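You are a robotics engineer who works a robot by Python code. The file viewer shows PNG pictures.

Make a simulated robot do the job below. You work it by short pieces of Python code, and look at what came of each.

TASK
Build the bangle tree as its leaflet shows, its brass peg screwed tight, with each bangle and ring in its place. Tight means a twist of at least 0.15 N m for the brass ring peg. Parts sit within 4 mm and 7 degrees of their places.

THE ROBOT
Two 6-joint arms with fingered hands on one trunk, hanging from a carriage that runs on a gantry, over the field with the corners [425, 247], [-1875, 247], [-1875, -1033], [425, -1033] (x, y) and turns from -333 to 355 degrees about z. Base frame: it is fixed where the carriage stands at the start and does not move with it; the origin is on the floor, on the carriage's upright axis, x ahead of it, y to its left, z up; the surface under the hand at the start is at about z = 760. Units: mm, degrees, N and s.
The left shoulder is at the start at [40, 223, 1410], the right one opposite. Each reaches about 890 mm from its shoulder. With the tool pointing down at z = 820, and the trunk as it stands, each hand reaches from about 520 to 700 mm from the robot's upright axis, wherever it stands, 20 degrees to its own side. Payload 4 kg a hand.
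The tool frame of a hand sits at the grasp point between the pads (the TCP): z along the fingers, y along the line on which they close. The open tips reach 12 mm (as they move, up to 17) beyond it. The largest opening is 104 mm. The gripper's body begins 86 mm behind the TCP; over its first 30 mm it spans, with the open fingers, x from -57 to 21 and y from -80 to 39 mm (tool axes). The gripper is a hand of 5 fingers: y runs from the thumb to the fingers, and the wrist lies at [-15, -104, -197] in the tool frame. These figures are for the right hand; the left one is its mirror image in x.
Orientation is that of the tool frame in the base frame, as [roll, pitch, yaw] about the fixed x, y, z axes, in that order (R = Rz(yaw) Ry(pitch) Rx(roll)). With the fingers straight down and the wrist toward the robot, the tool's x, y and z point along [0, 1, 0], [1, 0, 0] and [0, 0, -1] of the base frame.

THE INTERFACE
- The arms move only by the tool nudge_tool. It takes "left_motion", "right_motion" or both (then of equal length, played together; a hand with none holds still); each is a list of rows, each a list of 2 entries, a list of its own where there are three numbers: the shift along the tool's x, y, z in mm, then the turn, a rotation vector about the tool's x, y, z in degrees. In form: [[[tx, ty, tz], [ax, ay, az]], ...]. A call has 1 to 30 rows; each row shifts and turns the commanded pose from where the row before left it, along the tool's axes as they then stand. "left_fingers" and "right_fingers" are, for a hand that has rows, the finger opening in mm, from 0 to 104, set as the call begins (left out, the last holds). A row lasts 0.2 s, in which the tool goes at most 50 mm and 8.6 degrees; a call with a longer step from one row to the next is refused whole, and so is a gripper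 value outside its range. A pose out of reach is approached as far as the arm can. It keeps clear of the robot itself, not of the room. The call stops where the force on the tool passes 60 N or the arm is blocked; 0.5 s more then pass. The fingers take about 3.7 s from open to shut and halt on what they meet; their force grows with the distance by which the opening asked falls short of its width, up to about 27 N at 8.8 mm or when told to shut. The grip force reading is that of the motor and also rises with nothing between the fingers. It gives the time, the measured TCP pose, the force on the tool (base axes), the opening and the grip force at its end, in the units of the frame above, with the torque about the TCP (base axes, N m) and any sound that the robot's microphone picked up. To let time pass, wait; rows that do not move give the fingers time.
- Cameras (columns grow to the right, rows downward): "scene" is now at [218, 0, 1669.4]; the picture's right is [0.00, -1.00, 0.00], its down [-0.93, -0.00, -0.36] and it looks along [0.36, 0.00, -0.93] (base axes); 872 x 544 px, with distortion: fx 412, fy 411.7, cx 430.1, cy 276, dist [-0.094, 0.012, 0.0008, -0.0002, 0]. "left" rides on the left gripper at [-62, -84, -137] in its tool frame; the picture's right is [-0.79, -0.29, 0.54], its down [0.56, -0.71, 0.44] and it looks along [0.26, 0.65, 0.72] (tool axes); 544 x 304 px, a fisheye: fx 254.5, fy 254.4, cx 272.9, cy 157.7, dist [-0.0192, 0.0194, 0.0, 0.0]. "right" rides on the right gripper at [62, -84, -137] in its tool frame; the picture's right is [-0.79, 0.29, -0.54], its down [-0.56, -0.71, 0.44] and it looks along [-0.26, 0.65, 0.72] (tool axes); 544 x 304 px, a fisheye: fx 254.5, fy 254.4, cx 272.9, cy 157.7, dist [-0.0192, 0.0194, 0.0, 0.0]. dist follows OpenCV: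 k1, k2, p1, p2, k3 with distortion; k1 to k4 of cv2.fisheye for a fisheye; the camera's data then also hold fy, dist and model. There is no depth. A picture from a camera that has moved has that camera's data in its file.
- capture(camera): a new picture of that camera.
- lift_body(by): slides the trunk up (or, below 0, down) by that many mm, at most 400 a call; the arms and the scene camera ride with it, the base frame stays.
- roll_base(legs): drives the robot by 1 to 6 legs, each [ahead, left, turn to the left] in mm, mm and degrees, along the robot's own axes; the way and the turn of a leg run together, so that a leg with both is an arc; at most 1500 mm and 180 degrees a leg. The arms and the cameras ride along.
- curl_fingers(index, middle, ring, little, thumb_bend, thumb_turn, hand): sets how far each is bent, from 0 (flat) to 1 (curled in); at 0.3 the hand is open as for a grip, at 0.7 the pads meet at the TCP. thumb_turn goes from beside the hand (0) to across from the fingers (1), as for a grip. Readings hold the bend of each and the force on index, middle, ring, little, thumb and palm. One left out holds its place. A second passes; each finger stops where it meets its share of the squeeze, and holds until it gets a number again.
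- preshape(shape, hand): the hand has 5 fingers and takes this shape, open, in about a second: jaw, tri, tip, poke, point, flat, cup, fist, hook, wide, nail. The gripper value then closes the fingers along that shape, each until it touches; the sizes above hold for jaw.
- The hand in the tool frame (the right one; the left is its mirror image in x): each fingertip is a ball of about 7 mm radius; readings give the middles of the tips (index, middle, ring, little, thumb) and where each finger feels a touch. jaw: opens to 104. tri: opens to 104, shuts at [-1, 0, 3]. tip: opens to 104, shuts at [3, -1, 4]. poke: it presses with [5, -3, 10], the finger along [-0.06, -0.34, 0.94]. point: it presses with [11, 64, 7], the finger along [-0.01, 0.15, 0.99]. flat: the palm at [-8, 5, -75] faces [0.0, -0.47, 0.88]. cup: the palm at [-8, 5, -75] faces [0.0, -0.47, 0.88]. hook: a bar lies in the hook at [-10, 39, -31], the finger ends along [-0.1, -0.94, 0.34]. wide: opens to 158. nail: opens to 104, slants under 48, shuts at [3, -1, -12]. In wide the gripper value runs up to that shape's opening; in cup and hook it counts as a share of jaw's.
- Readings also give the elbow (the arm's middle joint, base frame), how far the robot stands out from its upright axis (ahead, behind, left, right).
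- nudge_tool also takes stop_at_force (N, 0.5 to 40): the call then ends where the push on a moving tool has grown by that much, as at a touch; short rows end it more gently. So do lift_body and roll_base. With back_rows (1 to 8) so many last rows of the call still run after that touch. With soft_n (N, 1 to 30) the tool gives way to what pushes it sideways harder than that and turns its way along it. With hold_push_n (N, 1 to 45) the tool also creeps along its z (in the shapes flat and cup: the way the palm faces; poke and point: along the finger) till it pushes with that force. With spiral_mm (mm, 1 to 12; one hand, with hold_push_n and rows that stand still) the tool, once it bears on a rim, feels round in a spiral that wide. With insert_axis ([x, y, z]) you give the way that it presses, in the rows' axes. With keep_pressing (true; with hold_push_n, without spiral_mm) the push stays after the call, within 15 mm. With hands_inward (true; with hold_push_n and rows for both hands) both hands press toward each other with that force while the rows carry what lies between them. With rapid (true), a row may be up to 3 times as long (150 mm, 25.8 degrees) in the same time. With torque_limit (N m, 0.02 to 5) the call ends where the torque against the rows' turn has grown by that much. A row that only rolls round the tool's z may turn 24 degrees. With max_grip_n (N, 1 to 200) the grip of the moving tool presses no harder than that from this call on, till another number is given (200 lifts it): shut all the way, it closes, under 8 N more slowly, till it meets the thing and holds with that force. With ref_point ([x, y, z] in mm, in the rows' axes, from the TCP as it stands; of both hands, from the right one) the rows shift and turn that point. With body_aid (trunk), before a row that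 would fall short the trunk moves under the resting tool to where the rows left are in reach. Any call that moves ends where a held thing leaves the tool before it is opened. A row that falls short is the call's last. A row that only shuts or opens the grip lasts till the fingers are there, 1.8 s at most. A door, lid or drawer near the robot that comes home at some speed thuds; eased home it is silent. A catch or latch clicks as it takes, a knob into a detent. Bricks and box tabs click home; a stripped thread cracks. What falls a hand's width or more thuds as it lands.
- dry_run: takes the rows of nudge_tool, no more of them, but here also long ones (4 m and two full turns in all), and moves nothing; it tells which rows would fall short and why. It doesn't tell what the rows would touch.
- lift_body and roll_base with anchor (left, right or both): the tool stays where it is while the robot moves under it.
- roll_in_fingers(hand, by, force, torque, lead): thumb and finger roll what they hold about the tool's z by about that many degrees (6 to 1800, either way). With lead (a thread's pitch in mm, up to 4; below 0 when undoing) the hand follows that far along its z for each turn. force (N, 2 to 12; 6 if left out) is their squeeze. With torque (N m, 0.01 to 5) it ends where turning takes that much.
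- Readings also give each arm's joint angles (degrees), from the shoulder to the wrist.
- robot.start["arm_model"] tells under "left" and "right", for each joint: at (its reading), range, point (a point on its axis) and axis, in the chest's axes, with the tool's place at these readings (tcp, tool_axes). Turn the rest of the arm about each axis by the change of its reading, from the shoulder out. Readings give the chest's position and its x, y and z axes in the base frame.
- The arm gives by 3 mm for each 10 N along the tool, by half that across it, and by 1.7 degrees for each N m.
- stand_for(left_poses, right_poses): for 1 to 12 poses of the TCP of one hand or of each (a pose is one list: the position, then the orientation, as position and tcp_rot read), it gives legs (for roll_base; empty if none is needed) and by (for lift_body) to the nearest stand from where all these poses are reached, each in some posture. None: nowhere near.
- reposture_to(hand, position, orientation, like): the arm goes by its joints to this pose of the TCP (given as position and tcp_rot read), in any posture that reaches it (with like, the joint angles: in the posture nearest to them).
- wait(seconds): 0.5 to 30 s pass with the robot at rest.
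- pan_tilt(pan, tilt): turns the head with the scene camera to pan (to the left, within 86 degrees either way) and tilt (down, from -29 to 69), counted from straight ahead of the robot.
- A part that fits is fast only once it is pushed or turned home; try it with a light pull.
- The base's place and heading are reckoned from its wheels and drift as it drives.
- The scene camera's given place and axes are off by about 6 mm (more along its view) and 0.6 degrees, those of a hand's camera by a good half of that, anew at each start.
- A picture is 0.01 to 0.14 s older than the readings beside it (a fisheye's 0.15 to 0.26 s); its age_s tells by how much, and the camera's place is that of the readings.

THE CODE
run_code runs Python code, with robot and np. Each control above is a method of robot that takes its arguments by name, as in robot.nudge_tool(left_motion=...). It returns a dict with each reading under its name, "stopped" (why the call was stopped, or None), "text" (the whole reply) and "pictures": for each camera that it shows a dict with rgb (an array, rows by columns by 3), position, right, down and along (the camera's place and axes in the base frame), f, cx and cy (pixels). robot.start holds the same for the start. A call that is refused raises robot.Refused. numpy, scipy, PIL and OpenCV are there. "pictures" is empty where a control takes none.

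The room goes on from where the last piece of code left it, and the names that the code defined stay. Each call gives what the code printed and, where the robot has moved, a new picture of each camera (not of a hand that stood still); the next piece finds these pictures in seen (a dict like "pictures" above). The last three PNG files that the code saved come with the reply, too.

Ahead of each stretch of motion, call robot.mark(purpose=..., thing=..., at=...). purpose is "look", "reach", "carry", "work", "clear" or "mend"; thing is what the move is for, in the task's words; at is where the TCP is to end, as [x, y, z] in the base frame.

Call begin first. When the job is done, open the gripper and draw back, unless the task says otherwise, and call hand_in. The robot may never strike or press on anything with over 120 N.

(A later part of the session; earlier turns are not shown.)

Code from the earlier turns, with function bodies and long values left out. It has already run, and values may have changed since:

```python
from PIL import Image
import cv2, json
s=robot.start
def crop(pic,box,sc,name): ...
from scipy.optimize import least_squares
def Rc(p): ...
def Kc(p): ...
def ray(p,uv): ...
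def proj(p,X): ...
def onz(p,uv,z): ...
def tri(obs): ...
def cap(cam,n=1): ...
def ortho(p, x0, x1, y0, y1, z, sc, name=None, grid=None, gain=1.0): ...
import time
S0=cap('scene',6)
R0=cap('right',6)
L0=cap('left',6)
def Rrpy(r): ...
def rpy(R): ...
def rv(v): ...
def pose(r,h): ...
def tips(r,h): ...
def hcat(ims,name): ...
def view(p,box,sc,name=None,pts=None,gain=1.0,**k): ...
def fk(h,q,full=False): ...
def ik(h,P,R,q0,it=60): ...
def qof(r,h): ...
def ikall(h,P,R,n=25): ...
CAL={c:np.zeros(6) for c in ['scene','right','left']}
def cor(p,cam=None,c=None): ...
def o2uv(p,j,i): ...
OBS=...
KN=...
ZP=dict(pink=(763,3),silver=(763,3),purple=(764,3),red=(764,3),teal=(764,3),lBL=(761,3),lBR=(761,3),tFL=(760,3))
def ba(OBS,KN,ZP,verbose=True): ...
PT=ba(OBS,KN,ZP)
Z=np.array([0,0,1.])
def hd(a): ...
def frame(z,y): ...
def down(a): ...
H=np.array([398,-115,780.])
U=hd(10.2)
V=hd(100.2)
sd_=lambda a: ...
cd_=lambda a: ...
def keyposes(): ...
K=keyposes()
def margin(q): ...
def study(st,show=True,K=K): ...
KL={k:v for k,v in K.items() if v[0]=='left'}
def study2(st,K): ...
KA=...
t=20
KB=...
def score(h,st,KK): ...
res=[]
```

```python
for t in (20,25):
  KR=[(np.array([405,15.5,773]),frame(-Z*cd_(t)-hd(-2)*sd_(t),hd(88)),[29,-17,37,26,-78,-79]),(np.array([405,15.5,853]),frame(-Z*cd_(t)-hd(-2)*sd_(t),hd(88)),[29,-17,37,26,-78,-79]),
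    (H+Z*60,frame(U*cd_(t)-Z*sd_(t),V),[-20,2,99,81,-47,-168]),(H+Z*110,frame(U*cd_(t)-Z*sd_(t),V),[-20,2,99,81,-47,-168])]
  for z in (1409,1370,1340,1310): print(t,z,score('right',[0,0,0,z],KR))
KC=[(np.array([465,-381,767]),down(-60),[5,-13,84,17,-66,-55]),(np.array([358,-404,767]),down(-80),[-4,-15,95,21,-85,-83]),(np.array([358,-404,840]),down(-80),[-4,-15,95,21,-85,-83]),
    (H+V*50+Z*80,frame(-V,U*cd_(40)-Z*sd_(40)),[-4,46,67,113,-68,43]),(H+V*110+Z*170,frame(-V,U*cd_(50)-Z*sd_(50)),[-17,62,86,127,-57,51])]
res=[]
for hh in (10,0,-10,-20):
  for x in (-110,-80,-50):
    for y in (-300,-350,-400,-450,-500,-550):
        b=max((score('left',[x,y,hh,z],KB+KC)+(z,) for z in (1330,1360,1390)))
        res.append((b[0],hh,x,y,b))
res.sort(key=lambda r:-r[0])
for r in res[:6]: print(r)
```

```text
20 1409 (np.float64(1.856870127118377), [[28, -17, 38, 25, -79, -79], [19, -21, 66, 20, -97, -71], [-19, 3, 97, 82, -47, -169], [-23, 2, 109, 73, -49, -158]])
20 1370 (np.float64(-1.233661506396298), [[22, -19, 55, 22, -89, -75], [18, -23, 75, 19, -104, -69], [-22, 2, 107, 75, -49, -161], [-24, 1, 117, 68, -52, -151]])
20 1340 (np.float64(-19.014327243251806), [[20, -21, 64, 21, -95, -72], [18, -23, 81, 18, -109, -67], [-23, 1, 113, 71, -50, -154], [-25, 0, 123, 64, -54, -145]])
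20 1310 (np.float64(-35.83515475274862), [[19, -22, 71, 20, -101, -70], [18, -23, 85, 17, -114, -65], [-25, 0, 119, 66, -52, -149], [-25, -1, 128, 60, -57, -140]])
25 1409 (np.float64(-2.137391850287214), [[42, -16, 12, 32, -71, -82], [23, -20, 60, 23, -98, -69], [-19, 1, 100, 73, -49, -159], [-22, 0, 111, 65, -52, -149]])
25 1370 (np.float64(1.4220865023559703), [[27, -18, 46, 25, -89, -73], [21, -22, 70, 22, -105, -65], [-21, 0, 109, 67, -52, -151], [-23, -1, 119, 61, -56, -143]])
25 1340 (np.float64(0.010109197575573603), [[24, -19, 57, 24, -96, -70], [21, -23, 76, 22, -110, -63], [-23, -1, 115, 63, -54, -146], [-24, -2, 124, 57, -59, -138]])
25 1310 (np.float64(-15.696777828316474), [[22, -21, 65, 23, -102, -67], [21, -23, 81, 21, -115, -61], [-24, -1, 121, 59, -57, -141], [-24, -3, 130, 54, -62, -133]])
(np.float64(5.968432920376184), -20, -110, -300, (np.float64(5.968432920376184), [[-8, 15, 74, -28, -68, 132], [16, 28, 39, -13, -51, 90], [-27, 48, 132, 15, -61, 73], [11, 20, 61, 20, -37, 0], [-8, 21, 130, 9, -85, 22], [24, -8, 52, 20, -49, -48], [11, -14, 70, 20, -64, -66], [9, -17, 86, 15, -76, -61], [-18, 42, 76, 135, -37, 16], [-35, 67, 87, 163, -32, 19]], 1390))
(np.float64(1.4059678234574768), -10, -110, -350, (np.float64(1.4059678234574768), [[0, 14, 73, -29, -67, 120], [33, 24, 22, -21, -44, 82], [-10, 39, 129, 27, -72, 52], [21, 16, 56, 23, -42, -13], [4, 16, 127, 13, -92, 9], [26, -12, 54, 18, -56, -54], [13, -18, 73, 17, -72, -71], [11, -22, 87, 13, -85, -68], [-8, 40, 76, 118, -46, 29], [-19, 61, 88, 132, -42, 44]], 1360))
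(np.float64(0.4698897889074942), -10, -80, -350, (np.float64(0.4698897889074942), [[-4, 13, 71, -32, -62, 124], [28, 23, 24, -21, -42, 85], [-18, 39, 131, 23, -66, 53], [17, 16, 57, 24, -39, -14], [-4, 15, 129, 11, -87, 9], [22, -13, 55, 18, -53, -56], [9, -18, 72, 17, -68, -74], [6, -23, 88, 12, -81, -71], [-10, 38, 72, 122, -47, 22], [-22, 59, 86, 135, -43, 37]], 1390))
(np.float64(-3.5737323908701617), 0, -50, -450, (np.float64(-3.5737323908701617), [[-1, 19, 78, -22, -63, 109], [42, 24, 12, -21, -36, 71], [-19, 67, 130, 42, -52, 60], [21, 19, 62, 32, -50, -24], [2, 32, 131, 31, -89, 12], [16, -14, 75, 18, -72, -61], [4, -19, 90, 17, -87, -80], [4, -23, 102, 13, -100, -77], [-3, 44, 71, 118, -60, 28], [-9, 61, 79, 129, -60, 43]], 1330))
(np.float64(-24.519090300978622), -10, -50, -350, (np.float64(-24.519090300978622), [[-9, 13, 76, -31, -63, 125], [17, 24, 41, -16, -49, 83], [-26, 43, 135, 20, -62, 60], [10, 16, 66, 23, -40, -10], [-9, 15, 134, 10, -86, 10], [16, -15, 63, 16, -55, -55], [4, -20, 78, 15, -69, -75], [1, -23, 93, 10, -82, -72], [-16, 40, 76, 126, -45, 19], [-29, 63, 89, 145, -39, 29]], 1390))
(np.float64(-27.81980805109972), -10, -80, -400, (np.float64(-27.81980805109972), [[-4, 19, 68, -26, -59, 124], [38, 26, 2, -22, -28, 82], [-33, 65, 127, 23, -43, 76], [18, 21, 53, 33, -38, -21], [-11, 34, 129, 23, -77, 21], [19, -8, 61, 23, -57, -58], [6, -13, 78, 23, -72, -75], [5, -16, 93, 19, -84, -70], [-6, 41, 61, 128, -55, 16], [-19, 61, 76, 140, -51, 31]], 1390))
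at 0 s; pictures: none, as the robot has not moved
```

```python
t=22
KA=[(np.array([405,15.5,773]),frame(-Z*cd_(t)-hd(-2)*sd_(t),hd(-92)),[39,18,26,44,-98,-106]),(np.array([405,15.5,813]),frame(-Z*cd_(t)-hd(-2)*sd_(t),hd(-92)),[39,18,26,44,-98,-106]),
    (H+Z*60,frame(U*cd_(t)-Z*sd_(t),-V),[-27,13,111,57,-25,-128]),(H+Z*110,frame(U*cd_(t)-Z*sd_(t),-V),[-27,13,111,57,-25,-128])]
KB[3]=(KB[3][0],down(-25),KB[3][2]);KB[4]=(KB[4][0],down(-25),KB[4][2])
res=[]
for hh in (-15,-20,-25,-30):
  for x in (-130,-105,-80,-55):
    for y in (-100,-140,-180,-220,-260):
        c=max((score('left',[x,y,hh,z],KA+KB)+(z,) for z in (1350,1380,1409)))
        res.append((c[0],hh,x,y,c))
res.sort(key=lambda r:-r[0])
for r in res[:8]: print(r)
```

```text
(np.float64(4.8408083649383125), -15, -105, -180, (np.float64(4.8408083649383125), [[31, 17, 44, 52, -97, -84], [26, 19, 60, 56, -103, -75], [-18, -11, 106, 37, -22, -127], [-20, -14, 115, 28, -29, -120], [-1, -3, 78, -46, -76, 125], [16, 14, 59, -24, -70, 88], [3, -12, 130, -10, -91, 24], [17, 6, 67, 15, -49, -16], [10, -17, 124, -10, -97, -17]], 1350))
(np.float64(3.9540204927426963), -15, -105, -220, (np.float64(3.9540204927426963), [[34, 20, 38, 53, -97, -89], [27, 23, 56, 59, -104, -79], [-20, -3, 107, 41, -21, -123], [-21, -6, 116, 31, -27, -114], [-2, 2, 80, -41, -76, 124], [15, 18, 57, -20, -68, 87], [0, 1, 133, 0, -92, 32], [16, 11, 68, 21, -49, -18], [8, -7, 127, 0, -99, -11]], 1350))
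(np.float64(3.7591013273102485), -15, -80, -220, (np.float64(3.7591013273102485), [[24, 22, 53, 58, -99, -83], [20, 24, 66, 62, -104, -75], [-24, -5, 110, 43, -20, -126], [-25, -7, 119, 32, -27, -117], [-6, 1, 84, -41, -76, 124], [10, 19, 64, -19, -70, 88], [-4, -2, 137, -2, -92, 31], [11, 11, 75, 20, -51, -17], [5, -10, 131, -2, -100, -13]], 1350))
(np.float64(3.132596133598753), -15, -55, -220, (np.float64(3.132596133598753), [[17, 23, 64, 61, -100, -79], [14, 26, 75, 65, -104, -71], [-28, -6, 113, 46, -20, -130], [-30, -9, 122, 35, -27, -121], [-10, 0, 88, -42, -76, 124], [5, 19, 71, -19, -72, 88], [-7, -5, 141, -4, -92, 28], [7, 10, 81, 19, -52, -15], [2, -13, 135, -5, -101, -16]], 1350))
(np.float64(2.334779450535564), -15, -80, -180, (np.float64(2.334779450535564), [[28, 16, 44, 52, -94, -86], [22, 18, 60, 56, -100, -77], [-21, -10, 103, 48, -18, -137], [-23, -13, 112, 36, -25, -127], [-4, -4, 75, -48, -72, 129], [12, 13, 57, -26, -67, 91], [-4, -15, 131, -11, -85, 22], [14, 5, 67, 15, -45, -17], [4, -20, 125, -11, -92, -19]], 1380))
(np.float64(2.2709121932556817), -15, -105, -260, (np.float64(2.2709121932556817), [[43, 23, 19, 51, -93, -100], [29, 26, 51, 60, -104, -84], [-22, 4, 108, 45, -18, -120], [-24, 3, 117, 33, -24, -109], [-4, 7, 81, -35, -75, 124], [16, 22, 54, -17, -64, 86], [-5, 17, 135, 11, -88, 44], [15, 15, 68, 27, -49, -21], [5, 6, 130, 11, -98, -3]], 1350))
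(np.float64(1.8734564604706854), -20, -105, -140, (np.float64(1.8734564604706854), [[24, 19, 56, 57, -96, -76], [20, 21, 68, 61, -101, -68], [-19, -14, 105, 29, -18, -122], [-20, -18, 114, 21, -25, -116], [-2, -4, 80, -46, -80, 128], [11, 15, 65, -23, -75, 92], [2, -16, 131, -16, -89, 25], [14, 6, 71, 12, -49, -9], [9, -19, 124, -14, -95, -15]], 1350))
(np.float64(1.8562549159125792), -15, -80, -260, (np.float64(1.8562549159125792), [[26, 25, 47, 59, -99, -88], [21, 28, 62, 65, -104, -79], [-26, 3, 111, 47, -18, -123], [-28, 2, 120, 35, -23, -111], [-8, 7, 85, -36, -75, 124], [10, 23, 62, -15, -67, 87], [-9, 16, 139, 10, -88, 44], [10, 16, 75, 26, -50, -18], [2, 4, 134, 10, -99, -4]], 1350))
at 0 s; pictures: none, as the robot has not moved
```

```python
from scipy.spatial.transform import RotationSpline, Slerp
from scipy.interpolate import CubicSpline, PchipInterpolator
last=s
def brief(r,h):
    g=lambda k:r.get(h+'_'+k)
    print('t',r['time_s'],'stop:',r['stopped'],'| P',g('position'),'rot',g('tcp_rot'),'F',g('ft_force'),'M',g('moment'),'open',g('opening'),'gf',g('grasp_force'),'ff',g('finger forces'),'q',g('joint angles'),'chest',r['chest position'])
    known=set(s.keys())
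    ex={k:v for k,v in r.items() if k not in known}
    if ex: print('   extra',ex)
def do(fn,h,**k):
    global last
    r=getattr(robot,fn)(**k); last=r; brief(r,h); return r
def leg_to(x,y,hdg):
    cx,cy=last['chest position'][:2];ax=np.array(last['chest axes'])[0];h0=np.degrees(np.arctan2(ax[1],ax[0]))
    th=hdg-h0;d=rv([0,0,-h0-th/2])@np.array([x-cx,y-cy,0]);d/=np.sinc(np.radians(th/2)/np.pi)
    return [round(float(d[0]),1),round(float(d[1]),1),round(float(th),1)]
lg=leg_to(-90,-240,-12);print(lg)
robot.mark(purpose='reach',thing='post of the bangle tree',at=[578,54,1004])
r=do('roll_base','left',legs=[lg]);print(r['text'])
```

```text
[-64.6, -248.2, -12.0]
t 2.2 stop: None | P [581.0, 50.5, 1004.4] rot [-179.9, 0.0, 78.2] F [0.2, -1.2, 0.0] M [-0.01, -0.01, -0.04] open 103.7 gf 0.0 ff [0.1, 0.0, 0.0, 0.0, 0.0, 0.0] q [22.4, 23.1, 0.0, 86.4, 23.4, -72.1, -1.4] chest [-86.1, -241.2, 1409.1]
time_s: 2.2
left_position: [581.0, 50.5, 1004.4]
left_tcp_rot: [-179.9, 0.0, 78.2]
left_ft_force: [0.2, -1.2, 0.0]
left_moment: [-0.01, -0.01, -0.04]
left_opening: 103.7
left_grasp_force: 0.0
left_shape: jaw
left_bend: [0.3, 0.3, 0.3, 0.3, 0.3, 0.98]
left_finger forces: [0.1, 0.0, 0.0, 0.0, 0.0, 0.0]
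left_fingertips: [[-10.9, 58.2, 2.9], [9.9, 59.4, 4.2], [30.9, 58.8, 0.1], [55.0, 55.0, -17.1], [0.4, -58.8, 1.9]]
left_joint angles: [22.4, 23.1, 0.0, 86.4, 23.4, -72.1, -1.4]
left_elbow: [174.2, 68.0, 1130.8]
right_position: [240.4, -673.3, 1005.2]
right_tcp_rot: [-180.0, -0.1, 78.1]
right_ft_force: [0.0, 0.7, 0.2]
right_moment: [-0.01, -0.01, 0.03]
right_opening: 103.5
right_grasp_force: 0.0
right_shape: jaw
right_bend: [0.3, 0.3, 0.3, 0.3, 0.3, 0.98]
right_finger forces: [0.1, 0.0, 0.1, 0.0, 0.0, 0.0]
right_fingertips: [[11.3, 57.9, 3.3], [-10.6, 58.6, 3.6], [-30.7, 58.3, 0.5], [-54.7, 55.1, -18.1], [0.2, -58.6, 1.9]]
right_joint angles: [-12.9, 28.8, 0.0, 127.6, 18.7, -74.8, 17.7]
right_elbow: [-168.1, -619.1, 1109.3]
trunk travel left (down, up): [-583.0, 217.0]
robot x, y, heading: [-88.0, -241.7, -12.1]
stands out: [668.0, 94.0, 487.0, 461.0]
chest position: [-86.1, -241.2, 1409.1]
chest axes: [[0.9782, -0.2077, -0.0001], [0.2077, 0.9782, -0.0003], [0.0001, 0.0003, 1.0]]
head pan, tilt: [0.0, 68.8]
at 2 s; pictures: scene, right, left
```

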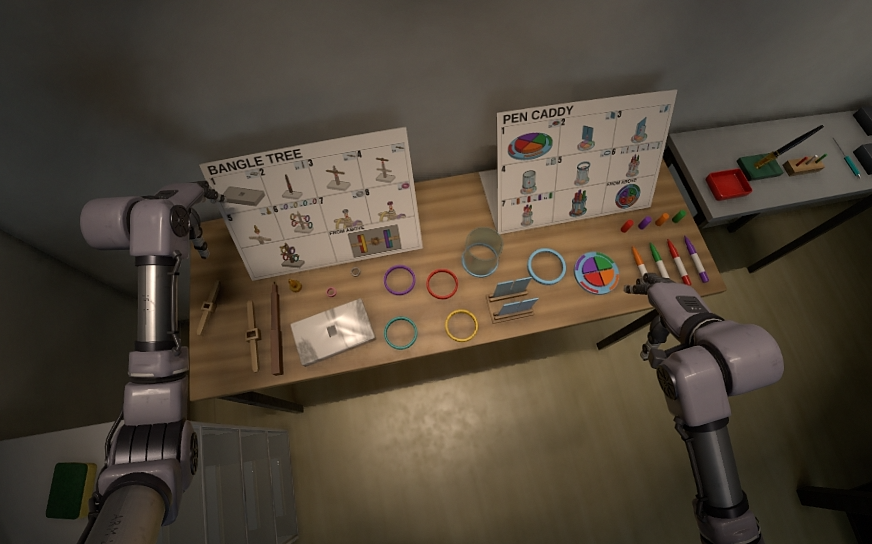

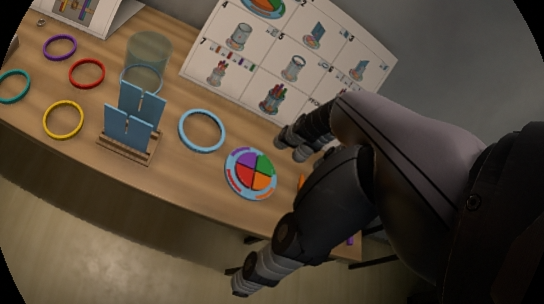

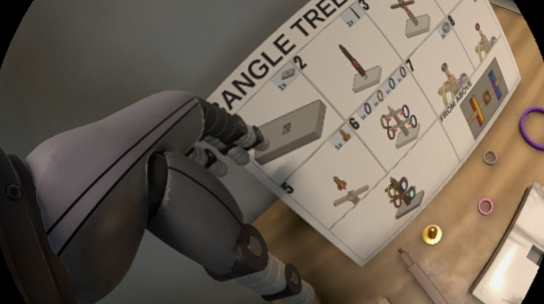

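```python
from scipy.ndimage import map_coordinates, gaussian_filter
from scipy.sparse import lil_matrix
STAND=1
def snap(cam,n=4):
    p=cap(cam,n);p['cam']=cam;p['stand']=STAND;p['r']={k:v for k,v in last.items() if k!='pictures'};return p
for p in (S0,R0,L0): p['stand']=0;p['r']=s
S1=snap('scene',2);L1=snap('left');R1=snap('right')
# leaflet plane
LO=PT['lBL'];La=PT['lBR']-PT['lBL'];Lb=PT['lTR']-PT['lBR'];print(np.linalg.norm(La),np.linalg.norm(Lb))
La=La/np.linalg.norm(La);Lb=Lb-La*(Lb@La);Lb/=np.linalg.norm(Lb)
def rect(p,O,a,b,W,Hh,sc):
    jj,ii=np.meshgrid(np.arange(int(W*sc)),np.arange(int(Hh*sc)))
    X=O+np.outer(jj.ravel()/sc,a)+np.outer(Hh-ii.ravel()/sc,b)
    uv=proj(p,X).astype(np.float32)
    return cv2.remap(p['f32'],uv[:,0].reshape(jj.shape),uv[:,1].reshape(jj.shape),cv2.INTER_CUBIC)
def leafrect(p): return rect(cor(p),LO-15*La-15*Lb,La,Lb,450,330,1.5)
LREF=leafrect(S0)
g=cv2.GaussianBlur(LREF.mean(2),(0,0),2)
m=np.zeros(g.shape,np.uint8);m[45:-45,45:-45]=1
LF=cv2.goodFeaturesToTrack(g,40,0.05,45,mask=m,blockSize=15).reshape(-1,2).astype(int)
def inside(p,uv,mg=6):
    h,w=p['rgb'].shape[:2];uv=np.atleast_2d(uv)
    ok=(uv[:,0]>mg)&(uv[:,0]<w-1-mg)&(uv[:,1]>mg)&(uv[:,1]<h-1-mg)
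    if p['model']=='fisheye': ok&=np.hypot(uv[:,0]-p['cx'],uv[:,1]-p['cy'])<284-mg
    return ok
def subpeak(c):
    i,j=np.unravel_index(c.argmax(),c.shape)
    if not(0<i<c.shape[0]-1 and 0<j<c.shape[1]-1): return None
    gx=np.array([c[i,j+1]-c[i,j-1],c[i+1,j]-c[i-1,j]])/2
    hxy=(c[i+1,j+1]+c[i-1,j-1]-c[i+1,j-1]-c[i-1,j+1])/4
    Hs=np.array([[c[i,j+1]+c[i,j-1]-2*c[i,j],hxy],[hxy,c[i+1,j]+c[i-1,j]-2*c[i,j]]])
    d=-np.linalg.solve(Hs,gx);return j+d[0],i+d[1],c[i,j]
def feat_leaf(p,thr=.9):
    A=cv2.GaussianBlur(LREF,(0,0),2);B=cv2.GaussianBlur(leafrect(p),(0,0),2.2);out=[];pc=cor(p)
    for k,(j,i) in enumerate(LF):
        c=cv2.matchTemplate(B[i-34:i+35,j-34:j+35],A[i-18:i+19,j-18:j+19],cv2.TM_CCOEFF_NORMED);pk=subpeak(c)
        if pk is None or pk[2]<thr: continue
        X=LO-15*La-15*Lb+(j+pk[0]-16)/1.5*La+(330-(i+pk[1]-16)/1.5)*Lb
        uv=proj(pc,X)[0]
        if inside(p,uv,10)[0]: out.append((p,'f%02d'%k,uv,.25))
    return out
RINGS=dict(pink=(9.7,),silver=(9.7,),purple=(33.5,),red=(33.5,),teal=(33.5,),yellow=(33.5,))
PT['yellow']=np.array([358,-404,764.]);ZP['yellow']=(764,3)
def ringc(p,X,rad,dbg=None):
    pc=cor(p);w=rad+16;sc=3
    th=np.linspace(0,2*np.pi,48,endpoint=False)
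    if not inside(p,proj(pc,X+(rad+5)*np.c_[np.cos(th),np.sin(th),0*th]),2).all(): return None
    im=rect(pc,X+[-w,w,0],np.array([0,-1.,0]),np.array([1.,0,0]),2*w,2*w,sc)
    ch=im/(im.sum(2,keepdims=True)+10);bg=np.median(ch.reshape(-1,3),0);d=np.linalg.norm(ch-bg,axis=2)
    d=gaussian_filter(np.clip(d/0.09,0,1),3.5)
    def vals(c): return map_coordinates(d,[(w-c[0]-rad*np.cos(th))*sc,(w-c[1]-rad*np.sin(th))*sc],order=1)
    best=max(((vals((a,b)).mean(),a,b) for a in range(-9,10) for b in range(-9,10)))
    from scipy.optimize import minimize
    o=minimize(lambda c:-vals(c).mean(),np.array(best[1:],float)+.1,method='Nelder-Mead',options=dict(initial_simplex=np.array(best[1:])+np.array([[0,0],[.6,0],[0,.6]])))
    v=vals(o.x)
    inner=map_coordinates(d,[(w-o.x[0]-(rad+11)*np.cos(th))*sc,(w-o.x[1]-(rad+11)*np.sin(th))*sc],order=1)
    if v.min()<.2 or inner.max()>.5: return None
    return X+[o.x[0],o.x[1],0]
def feat_ring(p,names=None):
    out=[]
    for n in names or RINGS:
        X=ringc(p,PT[n],RINGS[n][0])
        if X is not None: out.append((p,n,proj(cor(p),X)[0],.25))
    return out
OBS=[o for o in OBS if o[1] not in RINGS and o[1]!='hole']
for nm,p in dict(S0=S0,R0=R0,S1=S1,L1=L1,R1=R1).items():
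    a=feat_leaf(p);b=feat_ring(p);print(nm,len(a),[o[1] for o in b]);OBS+=a+b
Image.fromarray(np.clip(leafrect(L1)*1.4,0,255).astype(np.uint8)).resize((1350,990),Image.BICUBIC).save('a.png')
```

```text
421.5736871025618 301.3126980184688
S0 40 ['pink', 'silver', 'purple', 'red', 'teal', 'yellow']
R0 25 ['pink', 'silver', 'purple', 'red', 'teal']
S1 39 ['pink', 'silver', 'purple', 'red', 'teal', 'yellow']
L1 25 ['pink', 'silver']
R1 0 ['silver', 'red', 'yellow']
at 2 s; pictures: a.png
```

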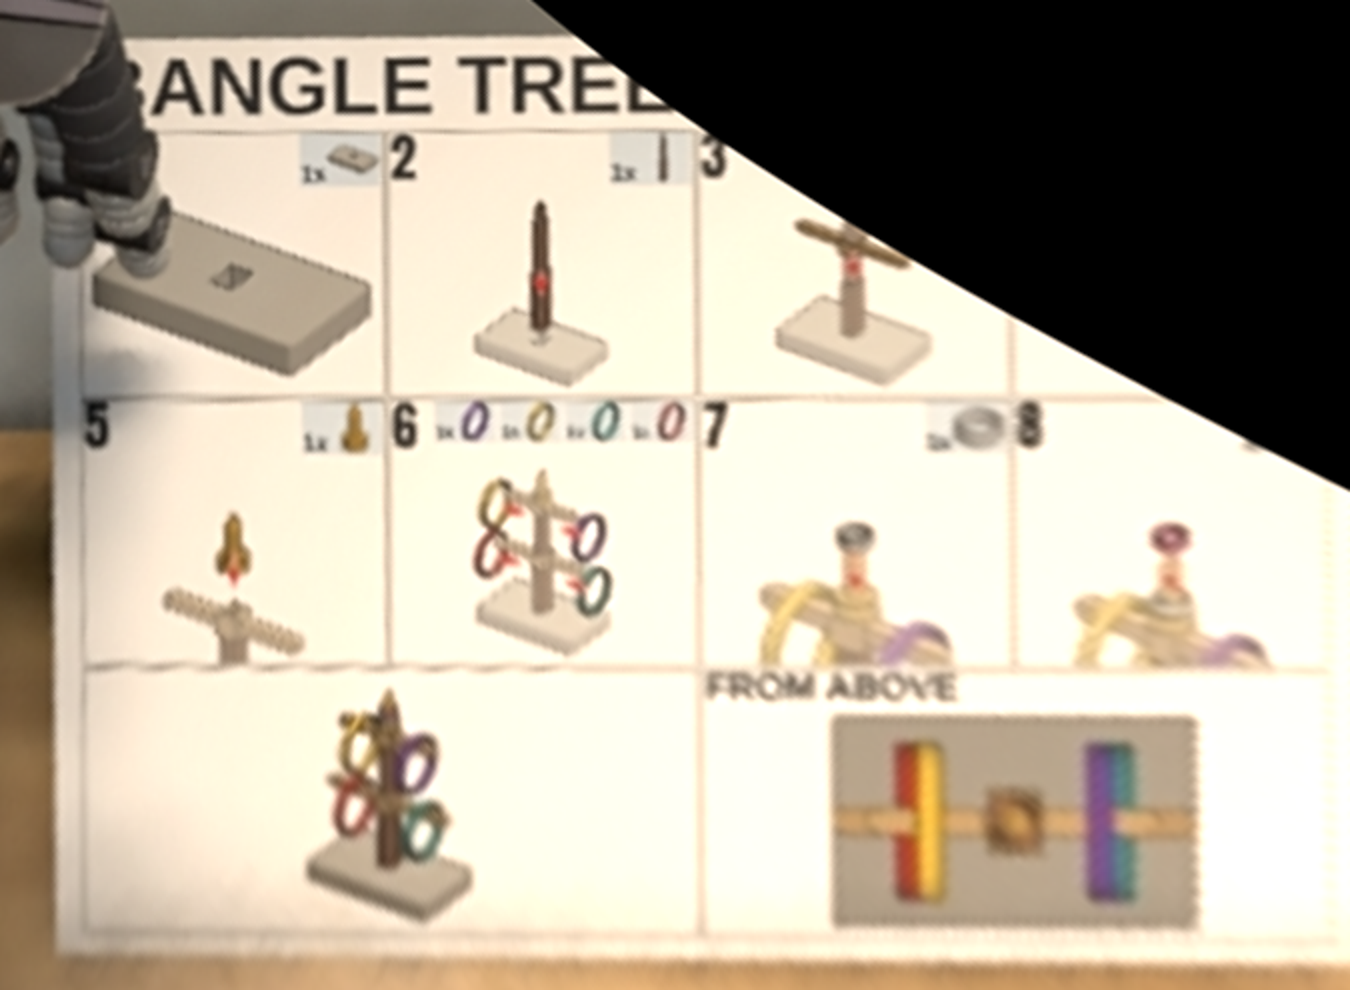

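```python
SOFF={0:np.zeros(3),1:np.zeros(3)}  # stand frame -> current frame (dx,dy,dyaw about the tree)
PIV=np.array([400,-115,0.])
def cor(p,cam=None,c=None,so=None,pn=None):
    raw=p.get('raw',p);cam=raw['cam'];c=CAL[cam] if c is None else c
    so=SOFF[raw['stand']] if so is None else so;pn=raw.get('pn',np.zeros(6)) if pn is None else pn
    if 'Ro' not in raw:
        u,_,vt=np.linalg.svd(Rc(raw));raw['Ro']=u@vt
    c=c+pn;R=raw['Ro']@rv(c[3:]);P=raw['position']+raw['Ro']@c[:3]
    if np.any(so): Rz=rv([0,0,so[2]]);R=Rz@R;P=Rz@(P-PIV)+PIV+[so[0],so[1],0]
    q=dict(raw);q['raw']=raw;q['position']=P;q['right'],q['down'],q['along']=R.T
    return q
ZREL=dict(pink=(3,1),silver=(3,1),purple=(6,1),red=(6,1),teal=(6,1),yellow=(6,1),lBL=(1,1.5),lBR=(1,1.5),tFL=(0,1))
ZT=760.;ZTS=(760.,3)
def ba(verbose=True,skip=()):
    global ZT
    from collections import Counter
    cnt=Counter(o[1] for o in OBS);names=sorted(n for n in cnt if cnt[n]>1);ni={n:i for i,n in enumerate(names)}
    cams=['scene','right','left'];pics=[]
    for o in OBS+KN:
        if not any(o[0] is q for q in pics): pics.append(o[0])
    sts=[k for k in SOFF if k!=STAND]
    grp=[[o for o in OBS if o[0] is p and o[1] in ni] for p in pics];kg=[[o for o in KN if o[0] is p] for p in pics]
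    gi=[np.array([ni[o[1]] for o in g],int) for g in grp];gu=[np.array([o[2] for o in g]).reshape(-1,2) for g in grp];gs=[np.array([o[3] for o in g])[:,None] for g in grp]
    X0=[PT[n] if n in PT else tri([(cor(o[0]),o[2]) for o in OBS if o[1]==n])[0] for n in names]
    sig=np.array([5,5,8,.6,.6,.6]+[2.5,2.5,4,.35,.35,.35]*2);o1=18;o2=o1+3*len(sts);o3=o2+6*len(pics);o4=o3+1
    x0=np.r_[np.concatenate([CAL[c] for c in cams]),np.ravel([SOFF[k] for k in sts]),np.ravel([p.get('pn',np.zeros(6)) for p in pics]),ZT,np.ravel(X0)]
    zn=[n for n in ZREL if n in ni]
    def res(x,pat=False):
        X=x[o4:].reshape(-1,3);r=[];dep=[]
        for k,p in enumerate(pics):
            ci=cams.index(p['cam'])*6;si=o1+3*sts.index(p['stand']) if p['stand'] in sts else None
            so=x[si:si+3] if si else np.zeros(3);pn=x[o2+6*k:o2+6*k+6]
            base=list(range(ci,ci+6))+list(range(o2+6*k,o2+6*k+6))+(list(range(si,si+3)) if si else [])
            if len(gi[k]):
                r.append(((proj(cor(p,c=x[ci:ci+6],so=so,pn=pn),X[gi[k]])-gu[k])/gs[k]).ravel())
                if pat:
                    for i in gi[k]: dep+=[base+[o4+3*i,o4+3*i+1,o4+3*i+2]]*2
            if kg[k]:
                pc=cor(p,c=x[ci:ci+6],so=np.zeros(3),pn=pn)
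                for o in kg[k]:
                    r.append((proj(pc,o[1])[0]-o[2])/o[3]);dep+=[base]*2
        r.append([(X[ni[n],2]-x[o3]-ZREL[n][0])/ZREL[n][1] for n in zn]);dep+=[[o3,o4+3*ni[n]+2] for n in zn]
        r.append(x[:o3]/np.r_[sig,[5,5,.5]*len(sts),[.3,.3,.3,.06,.06,.06]*len(pics)]);dep+=[[i] for i in range(o3)]
        r.append([(x[o3]-ZTS[0])/ZTS[1]]);dep+=[[o3]]
        return dep if pat else np.concatenate(r)
    dep=res(x0,True);Sp=lil_matrix((len(dep),len(x0)),dtype=int)
    for i,d in enumerate(dep): Sp[i,d]=1
    from scipy.optimize._numdiff import approx_derivative,group_columns
    Sp=Sp.tocsr();gc=group_columns(Sp);x=x0.copy()
    for it in range(12):
        f=res(x);J=approx_derivative(res,x,method='2-point',abs_step=1e-4,f0=f,sparsity=(Sp,gc)).toarray();w=1/(1+(f/2.5)**2) if it>1 else 1/np.sqrt(1+(f/2.5)**2)
        A=J.T@(J*w[:,None]);dx=-np.linalg.solve(A+1e-6*np.eye(len(x)),J.T@(w*f));x+=dx
        if it>3 and np.abs(dx).max()<.02: break
    f=res(x);sd=np.sqrt(np.diag(np.linalg.inv(A)))
    for i,c in enumerate(cams): CAL[c]=x[6*i:6*i+6];print(c,CAL[c],sd[6*i:6*i+6])
    for i,k in enumerate(sts): SOFF[k]=x[o1+3*i:o1+3*i+3]
    for k,p in enumerate(pics): p['pn']=x[o2+6*k:o2+6*k+6]
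    ZT=x[o3];print('SOFF',SOFF,'table',round(ZT,2),round(sd[o3],2),'med|r|',np.median(np.abs(f)).round(2))
    for n,i in ni.items(): PT[n]=x[o4+3*i:o4+3*i+3]
    if verbose:
        for k,p in enumerate(pics):
            if len(gi[k]): print(' pic',p['cam'],p['stand'],len(gi[k]),'med px',np.median(np.linalg.norm(proj(cor(p),x[o4:].reshape(-1,3)[gi[k]])-gu[k],axis=1)).round(2),p['pn'])
        print({n:np.round(PT[n],1).tolist() for n in names if n[0]!='f'})
t0=time.time();ba();print(time.time()-t0)
```

```text
scene [-2.17 -5.88 -3.68  0.56 -0.25 -0.42] [1.68 2.76 1.3  0.21 0.11 0.1 ]
right [-1.37  0.77 -6.12 -0.28 -0.25  0.12] [1.05 1.14 1.55 0.19 0.18 0.1 ]
left [ 5.47 -1.52  5.88 -0.53 -0.35  0.21] [1.05 1.06 1.72 0.22 0.21 0.13]
SOFF {0: array([-0.41, -2.13,  0.06]), 1: array([0., 0., 0.])} table 760.42 1.95 med|r| 0.14
 pic scene 0 53 med px 0.07 [-0.11  0.03 -0.01 -0.01 -0.06 -0.  ]
 pic right 0 36 med px 0.03 [ 0.02  0.04  0.1  -0.02  0.03 -0.02]
 pic left 0 2 med px 0.28 [ 0.06 -0.03 -0.03  0.01  0.02  0.  ]
 pic scene 1 45 med px 0.05 [ 0.1  -0.04  0.    0.02  0.06 -0.  ]
 pic left 1 27 med px 0.04 [-0.02  0.01  0.05 -0.02 -0.03  0.  ]
 pic right 1 3 med px 0.22 [-0.04 -0.02 -0.12  0.01 -0.04  0.02]
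{'b1': [429.5, -24.9, 785.4], 'b2': [460.0, -191.1, 781.8], 'b3': [362.7, -208.5, 781.4], 'lBL': [563.4, 66.2, 762.5], 'lBR': [565.3, -355.5, 762.1], 'lTR': [715.4, -354.2, 1024.5], 'pink': [495.6, -121.0, 762.7], 'purple': [493.1, -284.4, 766.3], 'red': [462.8, -381.4, 766.2], 'sb': [513.8, 170.6, 777.8], 'silver': [535.7, -184.5, 766.1], 'tFL': [760.0, 224.6, 760.2], 'teal': [366.1, -265.2, 766.4], 'yellow': [354.2, -401.9, 765.7]}
0.16335415840148926
at 2 s; pictures: none, as the robot has not moved
```

```python
def box_edges(lo,hi):
    E=[]
    for ax in range(3):
        o=[a for a in range(3) if a!=ax]
        for i in (0,1):
            for j in (0,1):
                A=np.array(lo,float);A[o[0]]=(lo,hi)[i][o[0]];A[o[1]]=(lo,hi)[j][o[1]];B=A.copy();B[ax]=hi[ax];E.append((A,B))
    return E
def cbox(a,b,z0,z1): return (np.array([-a/2,-b/2,z0]),np.array([a/2,b/2,z1]))
def walls(a,b,ha,hb,z0,z1):
    return [(np.array([-a/2,-b/2,z0]),np.array([-ha/2,b/2,z1])),(np.array([ha/2,-b/2,z0]),np.array([a/2,b/2,z1])),(np.array([-a/2,-b/2,z0]),np.array([a/2,-hb/2,z1])),(np.array([-a/2,hb/2,z0]),np.array([a/2,b/2,z1]))]
# local frames as assembled: x=short axis of base, y=long axis, z up, origin at the bottom
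def m_post(d):
    B=[cbox(d[0],d[1],0,d[6]),cbox(d[2],d[3],d[6],d[7]),cbox(d[4],d[5],d[7],d[8])]
    return sum((box_edges(*b) for b in B),[]),B
def m_bar(d):  # hub a,b,h ; hole a,b ; arm w,h ; length
    hub=cbox(d[0],d[1],0,d[2]);hole=cbox(d[3],d[4],0,d[2]);z0=(d[2]-d[6])/2
    A=[(np.array([-d[5]/2,d[1]/2,z0]),np.array([d[5]/2,d[7]/2,z0+d[6]])),(np.array([-d[5]/2,-d[7]/2,z0]),np.array([d[5]/2,-d[1]/2,z0+d[6]]))]
    return box_edges(*hub)+box_edges(*hole)+box_edges(*A[0])[4:8]+box_edges(*A[1])[4:8],walls(d[0],d[1],d[3],d[4],0,d[2])+A
def m_base(d):
    return box_edges(*cbox(d[0],d[1],0,d[2]))+box_edges(*cbox(d[3],d[4],2,d[2])),walls(d[0],d[1],d[3],d[4],0,d[2])
MOD=dict(post=m_post,long=m_bar,short=m_bar,base=m_base)
DIM=dict(post=np.array([24,18,19,14,14,10,100,190,210.]),long=np.array([30,25,20,19.6,14.6,12,14,164.]),short=np.array([25,21,20,14.6,10.6,12,14,134.]),base=np.array([100,170,20,24.6,18.6]))
def samples(E,ns):
    X=[];T=[]
    for (A,B),n in zip(E,ns):
        L=np.linalg.norm(B-A);m=min(1.5/L,.3);t=np.linspace(m,1-m,n);X.append(A+np.outer(t,B-A));T.append(np.tile((B-A)/L,(n,1)))
    return np.vstack(X),np.vstack(T)
def visible(Xl,cl,boxes):
    d=cl-Xl;d=np.where(np.abs(d)<1e-9,1e-9,d);ok=np.ones(len(Xl),bool)
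    for lo,hi in boxes:
        t1=(lo+.03-Xl)/d;t2=(hi-.03-Xl)/d;tn=np.minimum(t1,t2).max(1);tf=np.maximum(t1,t2).min(1)
        ok&=~((tn<tf)&(tf>0)&(tn<1))
    return ok
def edge_search(p,uv,nrm,w,thr):
    ss=np.arange(-w-1,w+1.01,.125);xs=uv[:,0,None]+nrm[:,0,None]*ss;ys=uv[:,1,None]+nrm[:,1,None]*ss
    raw=p.get('raw',p)
    if 'spl' not in raw:
        from scipy.ndimage import spline_filter
        raw['spl']=[spline_filter(gaussian_filter(raw['f32'][:,:,c],.5),3) for c in range(3)]
    pr=np.stack([map_coordinates(c,[ys,xs],order=3,prefilter=False) for c in raw['spl']],-1)
    g=np.linalg.norm(np.gradient(pr,.125,axis=1),axis=-1)
    pk=(g[:,1:-1]>=g[:,:-2])&(g[:,1:-1]>g[:,2:])&(np.abs(ss[1:-1])<=w)
    sc=np.where(pk,g[:,1:-1]*np.exp(-.5*(ss[1:-1]/(w*.7))**2),0);k=sc.argmax(1)+1;i=np.arange(len(k))
    den=g[i,k-1]+g[i,k+1]-2*g[i,k];off=ss[k]+.125*.5*(g[i,k-1]-g[i,k+1])/np.where(den<0,den,-1)
    return off,(sc.max(1)>0)&(g[i,k]>thr),g[i,k]
def fit(name,T,pics,free=(0,1,5),dimsig=None,ws=(3,2,1.2,1.2),thr=4,masks={},occ=[],sel=None,psig=None,show=None,keep=True,gain=1.5,pad=8):
    # T=(P,R); free: 0-2 shifts in world, 3-5 turns about world axes
    P0,R0_=T;d0=DIM[name].copy();ds=np.zeros(len(d0)) if dimsig is None else np.broadcast_to(dimsig,d0.shape).astype(float);di=np.nonzero(ds)[0];free=list(free)
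    E,B=MOD[name](d0);ns=[int(np.clip(np.linalg.norm(b-a)/2,3,30)) for a,b in E]
    x=np.zeros(len(free)+len(di));psig=np.array([20,20,20,10,10,10.] if psig is None else psig,float)
    def un(x):
        v=np.zeros(6);v[free]=x[:len(free)];d=d0.copy();d[di]+=x[len(free):];return P0+v[:3],rv(v[3:])@R0_,d
    pcs=[cor(p) for p in pics]
    for w in ws:
        P,R,d=un(x);E,B=MOD[name](d);Xl,Tl=samples(E,ns);X=P+Xl@R.T;M=[]
        for k,pc in enumerate(pcs):
            ok=visible(Xl,R.T@(pc['position']-P),B)
            for on,(oP,oR) in occ: ok&=visible((X-oP)@oR,oR.T@(pc['position']-oP),MOD[on](DIM[on])[1])
            uv=proj(pc,X);ok&=inside(pc,uv,4)
            if sel is not None: ok&=sel(Xl,k)
            for poly in masks.get(k,[]): ok&=np.array([cv2.pointPolygonTest(np.array(poly,np.float32),(float(a),float(b)),False)<0 for a,b in uv])
            i=np.nonzero(ok)[0]
            if not len(i): M.append((i,np.zeros((0,2)),np.zeros((0,2)),np.zeros(0),i));continue
            t=proj(pc,X[i]+.5*Tl[i]@R.T)-uv[i];t/=np.linalg.norm(t,axis=1,keepdims=True);n=np.c_[-t[:,1],t[:,0]]
            off,good,g=edge_search(pc,uv[i],n,w,thr);M.append((i[good],(uv[i]+n*off[:,None])[good],n[good],np.clip(g[good]/15,.3,1),i))
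        def res(x):
            P,R,d=un(x);Xl,_=samples(MOD[name](d)[0],ns);X=P+Xl@R.T
            return np.concatenate([((proj(pc,X[i])-m)*n).sum(1)*wt/.3 for pc,(i,m,n,wt,_) in zip(pcs,M) if len(i)]+[x[:len(free)]/psig[free],x[len(free):]/ds[di]])
        o=least_squares(res,x,loss='cauchy',f_scale=max(1,w*.8));x=o.x
    P,R,d=un(x);sd=np.sqrt(np.diag(np.linalg.pinv(o.jac.T@o.jac)))
    print(name,'P',P,'rpy',rpy(R),'dims',d,'n',[len(m[0]) for m in M],'med',(np.median(np.abs(o.fun))*.3).round(2),'sd',sd[:len(free)])
    if keep: DIM[name]=d
    if show:
        X=P+samples(MOD[name](d)[0],ns)[0]@R.T;ims=[]
        for pc,(i,m,n,wt,iv) in zip(pcs,M):
            if not len(iv): continue
            uv=proj(pc,X[iv]);lo=np.floor(uv.min(0)-pad);hi=np.ceil(uv.max(0)+pad);sc=min(1500/len(pcs)/(hi[0]-lo[0]),950/(hi[1]-lo[1]),14)
            im=view(pc,(*lo,*hi),sc,gain=gain,ticks=20)
            for a in uv: cv2.circle(im,tuple(int(v) for v in (a-lo)*sc*16),20,(0,255,0),-1,cv2.LINE_AA,4)
            for a in m: cv2.circle(im,tuple(int(v) for v in (a-lo)*sc*16),14,(255,0,255),-1,cv2.LINE_AA,4)
            ims.append(im)
        hcat(ims,show)
    return P,R
OBJ={}
OBJ['post']=fit('post',(np.array([326,16.5,ZT+12]),np.c_[-Z,hd(88),hd(-2)]),[S0,S1,R0,L1],free=(0,1,2,5),dimsig=1.,show='a.png')
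OBJ['base']=fit('base',(np.array([396,-116.5,ZT]),rv([0,0,10.2])),[S0,S1,R0,L1],dimsig=1.,show='b.png')
OBJ['long']=fit('long',(np.array([424,67.5,ZT]),rv([0,0,92])),[S0,S1,R0],dimsig=[1,1,1,1,1,1,2,0],show='c.png')
OBJ['short']=fit('short',(np.array([514,171,ZT]),rv([0,0,70])),[S0,S1,L0],dimsig=[1,1,1,1,1,1,2,0])
```

```text
code15:87: UserWarning: Gimbal lock detected. Setting third angle to zero since it is not possible to uniquely determine all angles.
  OBJ['post']=fit('post',(np.array([326,16.5,ZT+12]),np.c_[-Z,hd(88),hd(-2)]),[S0,S1,R0,L1],free=(0,1,2,5),dimsig=1.,show='a.png')
post P [325.38  16.81 772.38] rpy [ 2.38 90.    0.  ] dims [ 24.74  18.36  18.67  13.96  13.3    9.52  98.98 188.99 211.61] n [297, 290, 190, 91] med 0.18 sd [0.15 0.11 0.12 0.04]
base P [ 395.7  -116.22  760.42] rpy [ 0.    0.   10.17] dims [ 99.52 168.13  24.75  25.32  18.62] n [277, 278, 239, 114] med 0.2 sd [0.04 0.05 0.05]
long P [425.18  68.01 760.42] rpy [ 0.   0.  92.2] dims [ 29.41  23.84  18.01  19.75  14.    11.59  10.56 164.  ] n [340, 327, 131] med 0.21 sd [0.11 0.07 0.07]
short P [512.6  171.77 760.42] rpy [ 0.    0.   69.42] dims [ 26.84  19.29  26.52   5.31   9.51  12.29   0.   134.  ] n [323, 304, 217] med 0.13 sd [0.09 0.05 0.05]
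at 2 s; pictures: a.png, b.png, c.png
```

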